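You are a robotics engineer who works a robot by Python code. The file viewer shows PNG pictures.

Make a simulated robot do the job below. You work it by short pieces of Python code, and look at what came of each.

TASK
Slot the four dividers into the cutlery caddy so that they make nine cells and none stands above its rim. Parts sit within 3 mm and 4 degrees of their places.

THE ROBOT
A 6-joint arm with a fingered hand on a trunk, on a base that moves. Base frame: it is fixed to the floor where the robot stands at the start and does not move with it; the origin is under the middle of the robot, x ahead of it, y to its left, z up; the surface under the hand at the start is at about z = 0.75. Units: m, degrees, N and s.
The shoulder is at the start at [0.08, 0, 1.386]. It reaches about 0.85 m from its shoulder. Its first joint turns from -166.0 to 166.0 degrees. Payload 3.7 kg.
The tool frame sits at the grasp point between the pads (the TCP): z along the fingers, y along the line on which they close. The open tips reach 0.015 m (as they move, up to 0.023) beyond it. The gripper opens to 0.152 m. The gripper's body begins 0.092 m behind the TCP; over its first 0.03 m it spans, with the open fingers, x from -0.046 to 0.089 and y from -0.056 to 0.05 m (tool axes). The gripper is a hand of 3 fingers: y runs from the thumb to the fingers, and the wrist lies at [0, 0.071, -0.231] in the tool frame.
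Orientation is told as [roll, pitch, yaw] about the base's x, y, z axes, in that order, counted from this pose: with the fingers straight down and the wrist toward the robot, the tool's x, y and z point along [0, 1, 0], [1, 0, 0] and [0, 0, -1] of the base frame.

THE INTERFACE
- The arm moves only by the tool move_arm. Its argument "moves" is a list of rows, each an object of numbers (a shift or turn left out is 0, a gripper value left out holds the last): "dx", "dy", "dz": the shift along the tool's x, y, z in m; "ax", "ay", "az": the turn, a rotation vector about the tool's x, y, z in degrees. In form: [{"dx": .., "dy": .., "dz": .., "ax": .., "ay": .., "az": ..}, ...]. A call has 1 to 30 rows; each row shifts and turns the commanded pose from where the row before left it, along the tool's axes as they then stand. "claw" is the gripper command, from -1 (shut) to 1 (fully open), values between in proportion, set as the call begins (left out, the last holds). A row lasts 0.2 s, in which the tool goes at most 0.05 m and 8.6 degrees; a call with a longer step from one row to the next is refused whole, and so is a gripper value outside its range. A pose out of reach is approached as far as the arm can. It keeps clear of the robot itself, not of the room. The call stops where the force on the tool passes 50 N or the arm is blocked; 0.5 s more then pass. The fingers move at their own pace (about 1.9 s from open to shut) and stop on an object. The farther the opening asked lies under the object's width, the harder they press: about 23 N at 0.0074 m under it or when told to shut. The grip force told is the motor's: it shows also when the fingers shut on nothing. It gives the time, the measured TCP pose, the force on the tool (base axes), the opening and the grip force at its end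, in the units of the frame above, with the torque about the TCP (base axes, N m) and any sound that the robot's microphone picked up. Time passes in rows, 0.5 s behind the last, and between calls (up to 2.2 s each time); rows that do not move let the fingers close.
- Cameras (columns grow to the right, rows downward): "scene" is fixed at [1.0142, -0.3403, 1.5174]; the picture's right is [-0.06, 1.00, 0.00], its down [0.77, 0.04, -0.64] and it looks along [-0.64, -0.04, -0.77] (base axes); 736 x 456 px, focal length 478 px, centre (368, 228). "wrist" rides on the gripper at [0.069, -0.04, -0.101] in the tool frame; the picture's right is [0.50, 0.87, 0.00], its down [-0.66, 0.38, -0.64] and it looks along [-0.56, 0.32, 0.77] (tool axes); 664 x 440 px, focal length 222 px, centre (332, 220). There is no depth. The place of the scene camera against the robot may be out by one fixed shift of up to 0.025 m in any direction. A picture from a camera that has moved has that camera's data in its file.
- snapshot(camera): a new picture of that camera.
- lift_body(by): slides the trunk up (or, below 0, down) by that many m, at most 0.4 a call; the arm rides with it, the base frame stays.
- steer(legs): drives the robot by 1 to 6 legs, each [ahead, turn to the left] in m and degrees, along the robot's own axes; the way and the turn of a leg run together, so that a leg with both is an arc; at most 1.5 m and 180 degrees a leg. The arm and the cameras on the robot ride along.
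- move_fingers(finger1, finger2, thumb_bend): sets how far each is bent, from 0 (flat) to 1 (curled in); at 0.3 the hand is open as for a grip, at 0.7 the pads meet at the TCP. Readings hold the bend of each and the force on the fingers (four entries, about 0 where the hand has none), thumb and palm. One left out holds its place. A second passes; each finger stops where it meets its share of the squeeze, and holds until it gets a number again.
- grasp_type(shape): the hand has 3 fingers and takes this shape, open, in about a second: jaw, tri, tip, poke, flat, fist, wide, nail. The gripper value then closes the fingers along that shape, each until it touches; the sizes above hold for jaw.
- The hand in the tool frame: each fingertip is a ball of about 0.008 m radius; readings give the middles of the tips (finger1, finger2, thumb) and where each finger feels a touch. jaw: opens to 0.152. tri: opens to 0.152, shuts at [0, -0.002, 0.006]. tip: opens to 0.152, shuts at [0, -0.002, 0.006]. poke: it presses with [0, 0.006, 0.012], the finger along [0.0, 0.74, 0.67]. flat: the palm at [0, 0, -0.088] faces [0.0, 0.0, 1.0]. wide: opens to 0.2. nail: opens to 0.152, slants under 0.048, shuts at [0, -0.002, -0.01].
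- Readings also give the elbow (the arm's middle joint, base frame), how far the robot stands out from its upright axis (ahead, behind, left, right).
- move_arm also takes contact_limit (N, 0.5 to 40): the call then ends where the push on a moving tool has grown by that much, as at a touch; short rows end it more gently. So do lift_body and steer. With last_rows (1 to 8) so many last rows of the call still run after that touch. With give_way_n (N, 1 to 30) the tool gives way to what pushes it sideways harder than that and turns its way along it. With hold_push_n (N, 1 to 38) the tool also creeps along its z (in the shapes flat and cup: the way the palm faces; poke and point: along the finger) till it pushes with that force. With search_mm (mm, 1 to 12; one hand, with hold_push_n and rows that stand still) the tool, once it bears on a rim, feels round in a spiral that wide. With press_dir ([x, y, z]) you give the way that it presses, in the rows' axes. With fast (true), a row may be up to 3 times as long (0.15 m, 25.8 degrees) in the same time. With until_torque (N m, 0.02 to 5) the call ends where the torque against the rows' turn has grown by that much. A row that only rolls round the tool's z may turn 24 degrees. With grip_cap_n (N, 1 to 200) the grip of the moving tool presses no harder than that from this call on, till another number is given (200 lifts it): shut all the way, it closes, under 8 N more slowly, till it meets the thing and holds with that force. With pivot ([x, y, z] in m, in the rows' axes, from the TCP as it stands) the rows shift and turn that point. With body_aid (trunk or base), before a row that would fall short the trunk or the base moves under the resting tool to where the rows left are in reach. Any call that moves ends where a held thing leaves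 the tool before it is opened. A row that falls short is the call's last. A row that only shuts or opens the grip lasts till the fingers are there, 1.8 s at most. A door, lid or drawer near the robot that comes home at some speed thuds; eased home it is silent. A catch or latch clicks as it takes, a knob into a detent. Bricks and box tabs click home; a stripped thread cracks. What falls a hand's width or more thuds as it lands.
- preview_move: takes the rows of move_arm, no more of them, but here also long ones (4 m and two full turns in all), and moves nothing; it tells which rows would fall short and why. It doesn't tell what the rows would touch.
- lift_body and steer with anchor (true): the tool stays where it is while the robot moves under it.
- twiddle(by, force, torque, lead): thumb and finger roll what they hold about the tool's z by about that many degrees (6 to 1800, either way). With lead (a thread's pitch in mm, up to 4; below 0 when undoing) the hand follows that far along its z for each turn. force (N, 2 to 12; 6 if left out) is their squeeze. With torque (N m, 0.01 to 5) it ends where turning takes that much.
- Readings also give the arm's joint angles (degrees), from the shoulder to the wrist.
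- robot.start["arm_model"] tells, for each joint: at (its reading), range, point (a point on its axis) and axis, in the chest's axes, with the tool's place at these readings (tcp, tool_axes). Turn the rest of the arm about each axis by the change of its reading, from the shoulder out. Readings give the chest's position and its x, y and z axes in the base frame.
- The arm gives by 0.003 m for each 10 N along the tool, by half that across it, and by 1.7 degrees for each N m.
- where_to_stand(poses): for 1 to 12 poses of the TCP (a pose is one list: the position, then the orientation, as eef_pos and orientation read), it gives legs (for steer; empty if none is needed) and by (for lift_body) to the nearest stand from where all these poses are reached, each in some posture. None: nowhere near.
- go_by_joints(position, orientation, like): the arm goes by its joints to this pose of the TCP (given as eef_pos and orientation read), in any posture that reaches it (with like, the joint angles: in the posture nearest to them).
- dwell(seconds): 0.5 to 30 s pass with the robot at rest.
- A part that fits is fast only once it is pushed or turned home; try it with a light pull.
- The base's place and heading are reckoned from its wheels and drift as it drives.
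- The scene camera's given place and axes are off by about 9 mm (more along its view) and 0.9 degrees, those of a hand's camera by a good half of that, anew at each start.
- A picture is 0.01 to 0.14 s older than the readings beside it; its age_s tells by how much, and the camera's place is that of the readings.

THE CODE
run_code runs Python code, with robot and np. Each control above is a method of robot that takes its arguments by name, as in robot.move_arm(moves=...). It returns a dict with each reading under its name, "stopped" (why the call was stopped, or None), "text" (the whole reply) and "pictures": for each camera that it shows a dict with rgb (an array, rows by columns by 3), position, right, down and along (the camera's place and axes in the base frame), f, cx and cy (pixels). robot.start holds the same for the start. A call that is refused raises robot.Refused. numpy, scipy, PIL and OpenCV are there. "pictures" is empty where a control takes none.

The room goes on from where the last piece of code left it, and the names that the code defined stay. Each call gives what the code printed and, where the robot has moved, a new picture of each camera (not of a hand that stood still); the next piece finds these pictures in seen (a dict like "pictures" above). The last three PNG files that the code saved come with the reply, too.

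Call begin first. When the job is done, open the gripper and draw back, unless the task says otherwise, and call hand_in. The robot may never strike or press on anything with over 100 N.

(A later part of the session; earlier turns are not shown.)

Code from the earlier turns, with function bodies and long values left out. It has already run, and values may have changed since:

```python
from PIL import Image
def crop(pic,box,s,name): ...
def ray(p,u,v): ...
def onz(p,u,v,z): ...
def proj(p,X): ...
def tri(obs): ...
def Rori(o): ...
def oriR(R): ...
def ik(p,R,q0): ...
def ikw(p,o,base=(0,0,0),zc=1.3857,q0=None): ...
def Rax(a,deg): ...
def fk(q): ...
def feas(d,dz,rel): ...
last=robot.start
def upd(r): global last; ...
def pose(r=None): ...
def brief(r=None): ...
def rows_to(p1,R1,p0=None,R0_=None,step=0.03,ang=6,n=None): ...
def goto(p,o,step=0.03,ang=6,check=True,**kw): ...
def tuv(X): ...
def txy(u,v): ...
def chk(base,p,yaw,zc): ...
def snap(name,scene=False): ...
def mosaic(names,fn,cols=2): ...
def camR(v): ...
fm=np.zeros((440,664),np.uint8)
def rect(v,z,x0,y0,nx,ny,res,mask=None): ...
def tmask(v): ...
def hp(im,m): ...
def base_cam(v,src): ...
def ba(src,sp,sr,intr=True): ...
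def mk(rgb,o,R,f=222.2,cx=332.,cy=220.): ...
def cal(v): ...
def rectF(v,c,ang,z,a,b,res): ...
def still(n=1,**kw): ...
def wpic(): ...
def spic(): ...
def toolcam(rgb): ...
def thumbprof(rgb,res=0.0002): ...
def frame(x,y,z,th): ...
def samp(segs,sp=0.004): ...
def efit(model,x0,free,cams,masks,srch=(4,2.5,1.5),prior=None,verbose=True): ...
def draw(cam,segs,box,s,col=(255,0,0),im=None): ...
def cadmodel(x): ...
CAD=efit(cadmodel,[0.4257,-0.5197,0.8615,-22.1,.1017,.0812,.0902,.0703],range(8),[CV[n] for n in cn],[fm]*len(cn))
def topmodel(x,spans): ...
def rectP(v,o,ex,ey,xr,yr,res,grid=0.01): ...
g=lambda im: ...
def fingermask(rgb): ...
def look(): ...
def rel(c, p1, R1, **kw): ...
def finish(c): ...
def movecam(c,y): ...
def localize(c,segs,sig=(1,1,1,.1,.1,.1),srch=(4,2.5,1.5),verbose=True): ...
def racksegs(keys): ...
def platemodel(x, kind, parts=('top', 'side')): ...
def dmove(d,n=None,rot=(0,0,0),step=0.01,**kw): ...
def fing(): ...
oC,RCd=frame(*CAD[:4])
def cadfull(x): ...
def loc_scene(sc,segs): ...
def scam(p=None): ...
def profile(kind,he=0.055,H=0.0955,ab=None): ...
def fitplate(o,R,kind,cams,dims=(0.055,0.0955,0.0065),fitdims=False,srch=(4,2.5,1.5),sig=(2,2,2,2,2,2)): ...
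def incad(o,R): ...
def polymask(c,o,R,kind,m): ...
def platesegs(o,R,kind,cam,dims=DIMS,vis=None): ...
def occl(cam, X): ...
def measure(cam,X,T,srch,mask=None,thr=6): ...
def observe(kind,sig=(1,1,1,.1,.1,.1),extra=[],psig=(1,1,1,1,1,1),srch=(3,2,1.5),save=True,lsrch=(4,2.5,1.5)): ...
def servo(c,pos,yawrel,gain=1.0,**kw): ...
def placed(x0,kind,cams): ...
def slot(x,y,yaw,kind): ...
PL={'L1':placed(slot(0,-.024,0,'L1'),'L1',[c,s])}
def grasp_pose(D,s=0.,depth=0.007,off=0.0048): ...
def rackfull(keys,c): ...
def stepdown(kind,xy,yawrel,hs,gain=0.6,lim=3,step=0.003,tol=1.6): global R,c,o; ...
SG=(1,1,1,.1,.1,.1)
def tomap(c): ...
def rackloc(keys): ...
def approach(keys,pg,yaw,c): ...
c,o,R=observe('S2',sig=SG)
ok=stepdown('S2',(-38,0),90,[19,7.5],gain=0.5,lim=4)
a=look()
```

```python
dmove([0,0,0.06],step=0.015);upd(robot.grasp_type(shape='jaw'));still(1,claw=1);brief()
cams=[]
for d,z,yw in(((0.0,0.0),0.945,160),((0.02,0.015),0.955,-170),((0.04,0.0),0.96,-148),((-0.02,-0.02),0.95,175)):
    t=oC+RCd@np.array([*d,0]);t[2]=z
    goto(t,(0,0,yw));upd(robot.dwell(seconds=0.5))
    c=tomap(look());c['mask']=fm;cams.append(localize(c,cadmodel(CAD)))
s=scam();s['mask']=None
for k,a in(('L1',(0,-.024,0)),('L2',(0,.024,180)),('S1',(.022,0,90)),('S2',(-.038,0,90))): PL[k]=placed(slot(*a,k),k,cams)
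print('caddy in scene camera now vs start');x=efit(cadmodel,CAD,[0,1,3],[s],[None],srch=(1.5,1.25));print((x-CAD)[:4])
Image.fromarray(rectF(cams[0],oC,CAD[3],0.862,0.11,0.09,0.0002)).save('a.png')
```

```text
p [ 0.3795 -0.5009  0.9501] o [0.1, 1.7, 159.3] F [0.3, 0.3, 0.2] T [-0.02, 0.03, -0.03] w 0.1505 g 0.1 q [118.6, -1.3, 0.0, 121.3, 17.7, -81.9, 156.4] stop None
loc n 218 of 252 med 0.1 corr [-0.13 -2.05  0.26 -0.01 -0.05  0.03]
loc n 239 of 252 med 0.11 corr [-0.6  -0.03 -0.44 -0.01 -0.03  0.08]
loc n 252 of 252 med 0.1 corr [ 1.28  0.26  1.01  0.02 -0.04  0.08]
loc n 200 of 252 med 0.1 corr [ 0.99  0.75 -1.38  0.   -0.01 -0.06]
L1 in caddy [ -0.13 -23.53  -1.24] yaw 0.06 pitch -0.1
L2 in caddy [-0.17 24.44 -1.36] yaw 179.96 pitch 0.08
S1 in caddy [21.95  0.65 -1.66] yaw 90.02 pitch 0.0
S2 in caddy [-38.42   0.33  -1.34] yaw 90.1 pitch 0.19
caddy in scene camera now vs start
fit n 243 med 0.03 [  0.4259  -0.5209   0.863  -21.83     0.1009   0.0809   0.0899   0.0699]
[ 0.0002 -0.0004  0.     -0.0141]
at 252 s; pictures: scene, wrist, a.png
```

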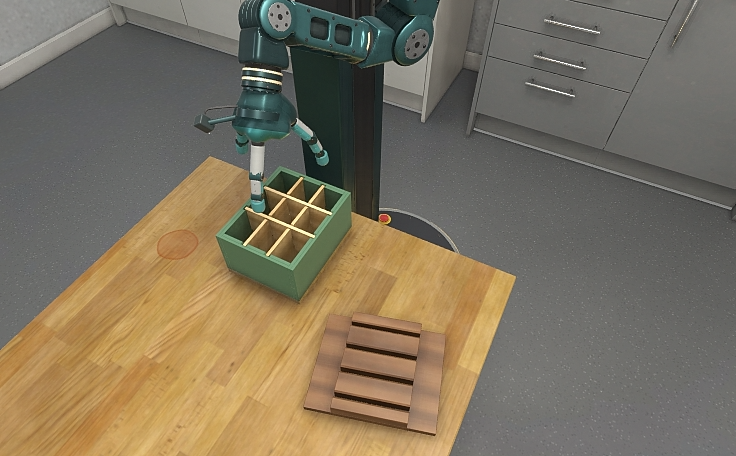

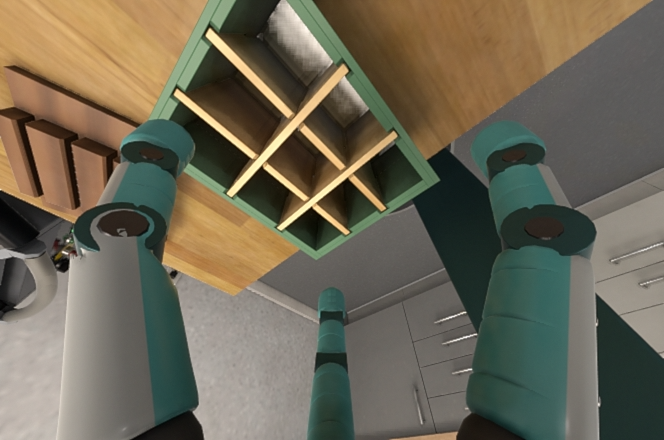

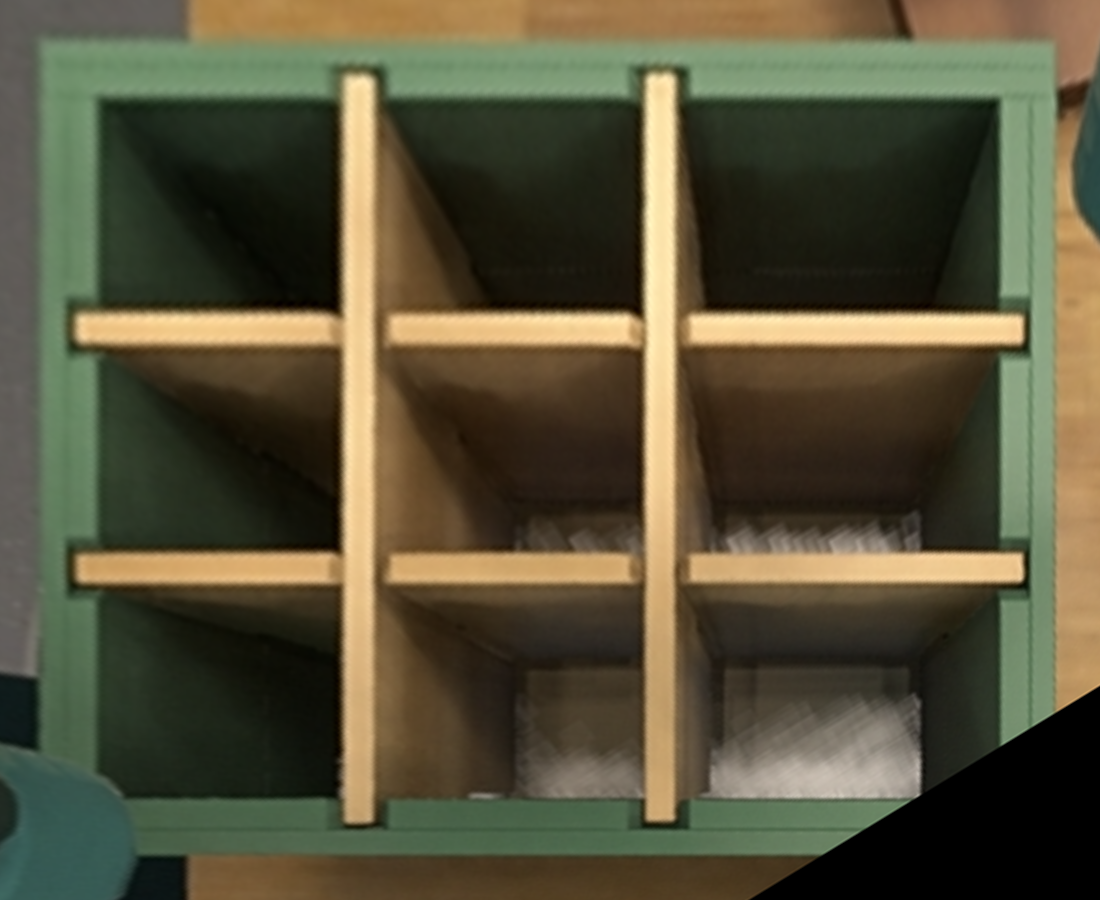

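```python
goto([0.45,-0.48,1.04],(0,0,-175));goto([0.53,-0.30,1.05],(0,0,-150));upd(robot.dwell(seconds=1));brief()
s=scam();s['mask']=None
crop(s,(200,150,470,440),4,'a.png')
```

```text
p [ 0.5296 -0.3011  1.0483] o [-0.3, 0.1, -150.4] F [0.2, 0.4, 0.0] T [0.0, 0.0, -0.01] w 0.1519 g 0.0 q [81.8, 19.1, 0.0, 118.3, 25.9, -103.5, 153.2] stop None
at 256 s; pictures: scene, wrist, a.png
```

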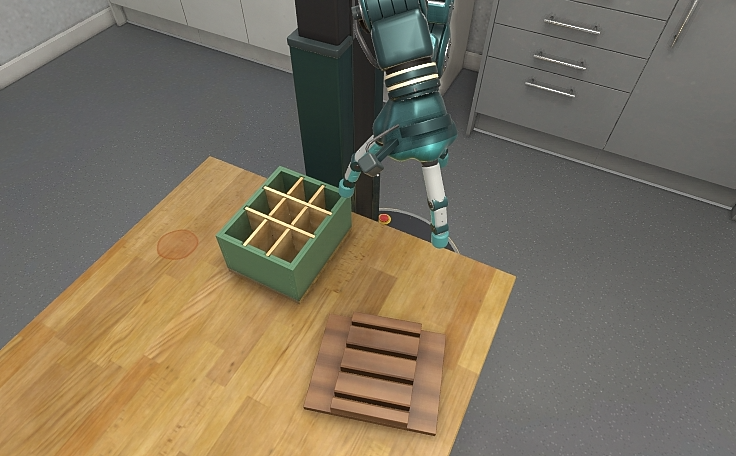

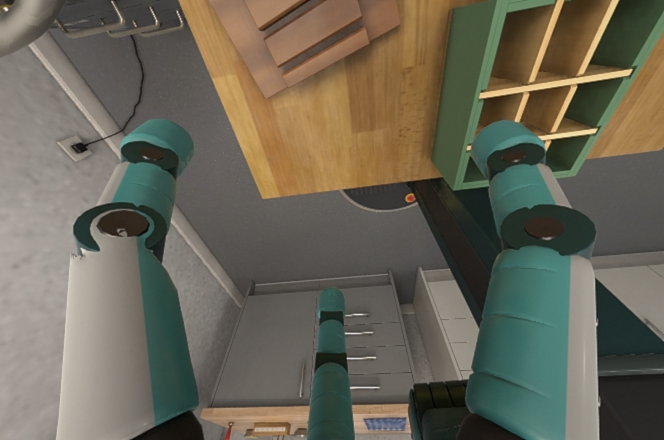

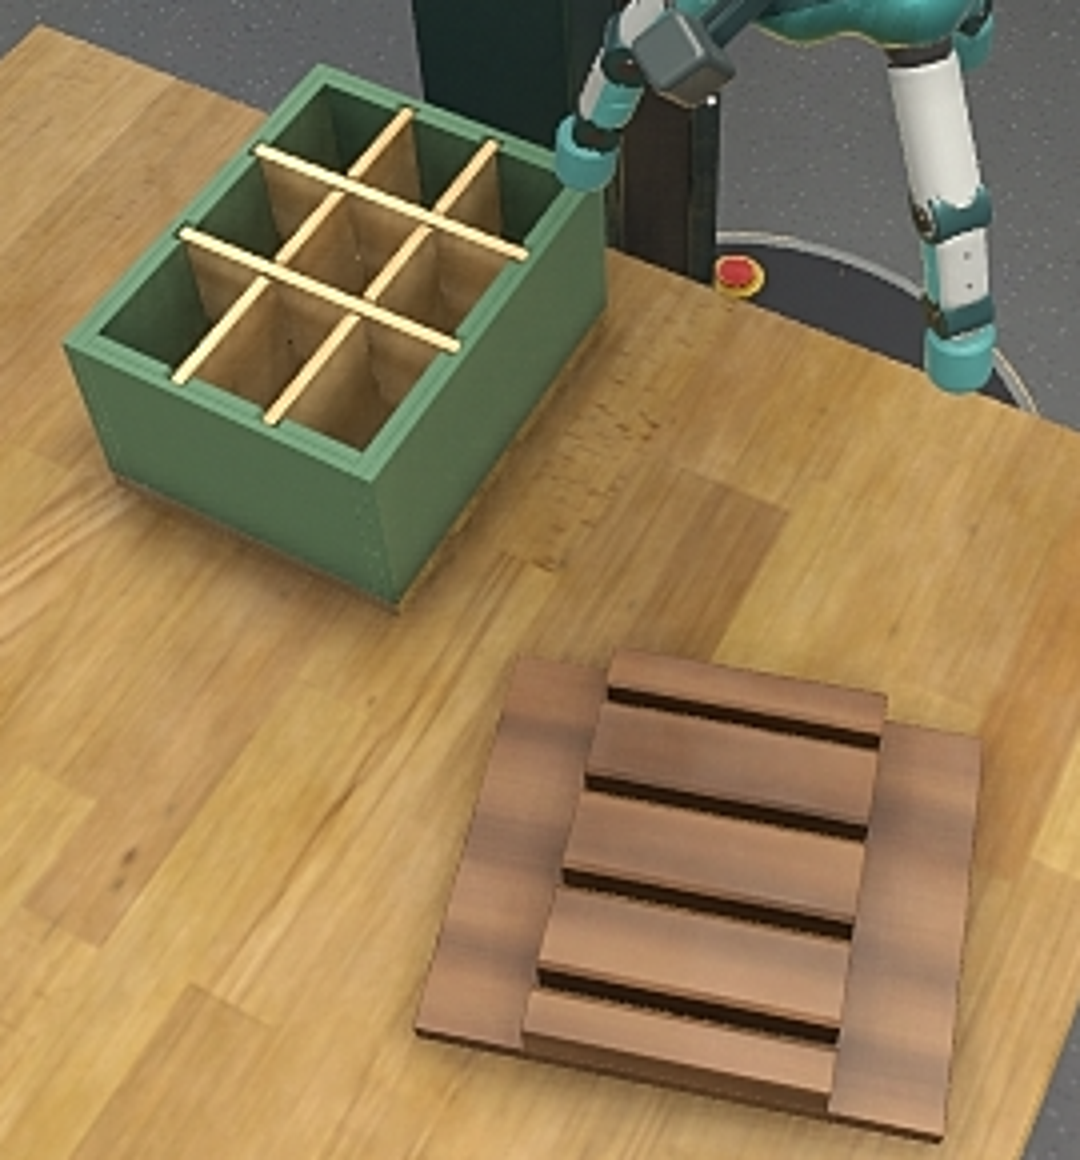

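Request:
hand_in()

```text
Handed in.
```

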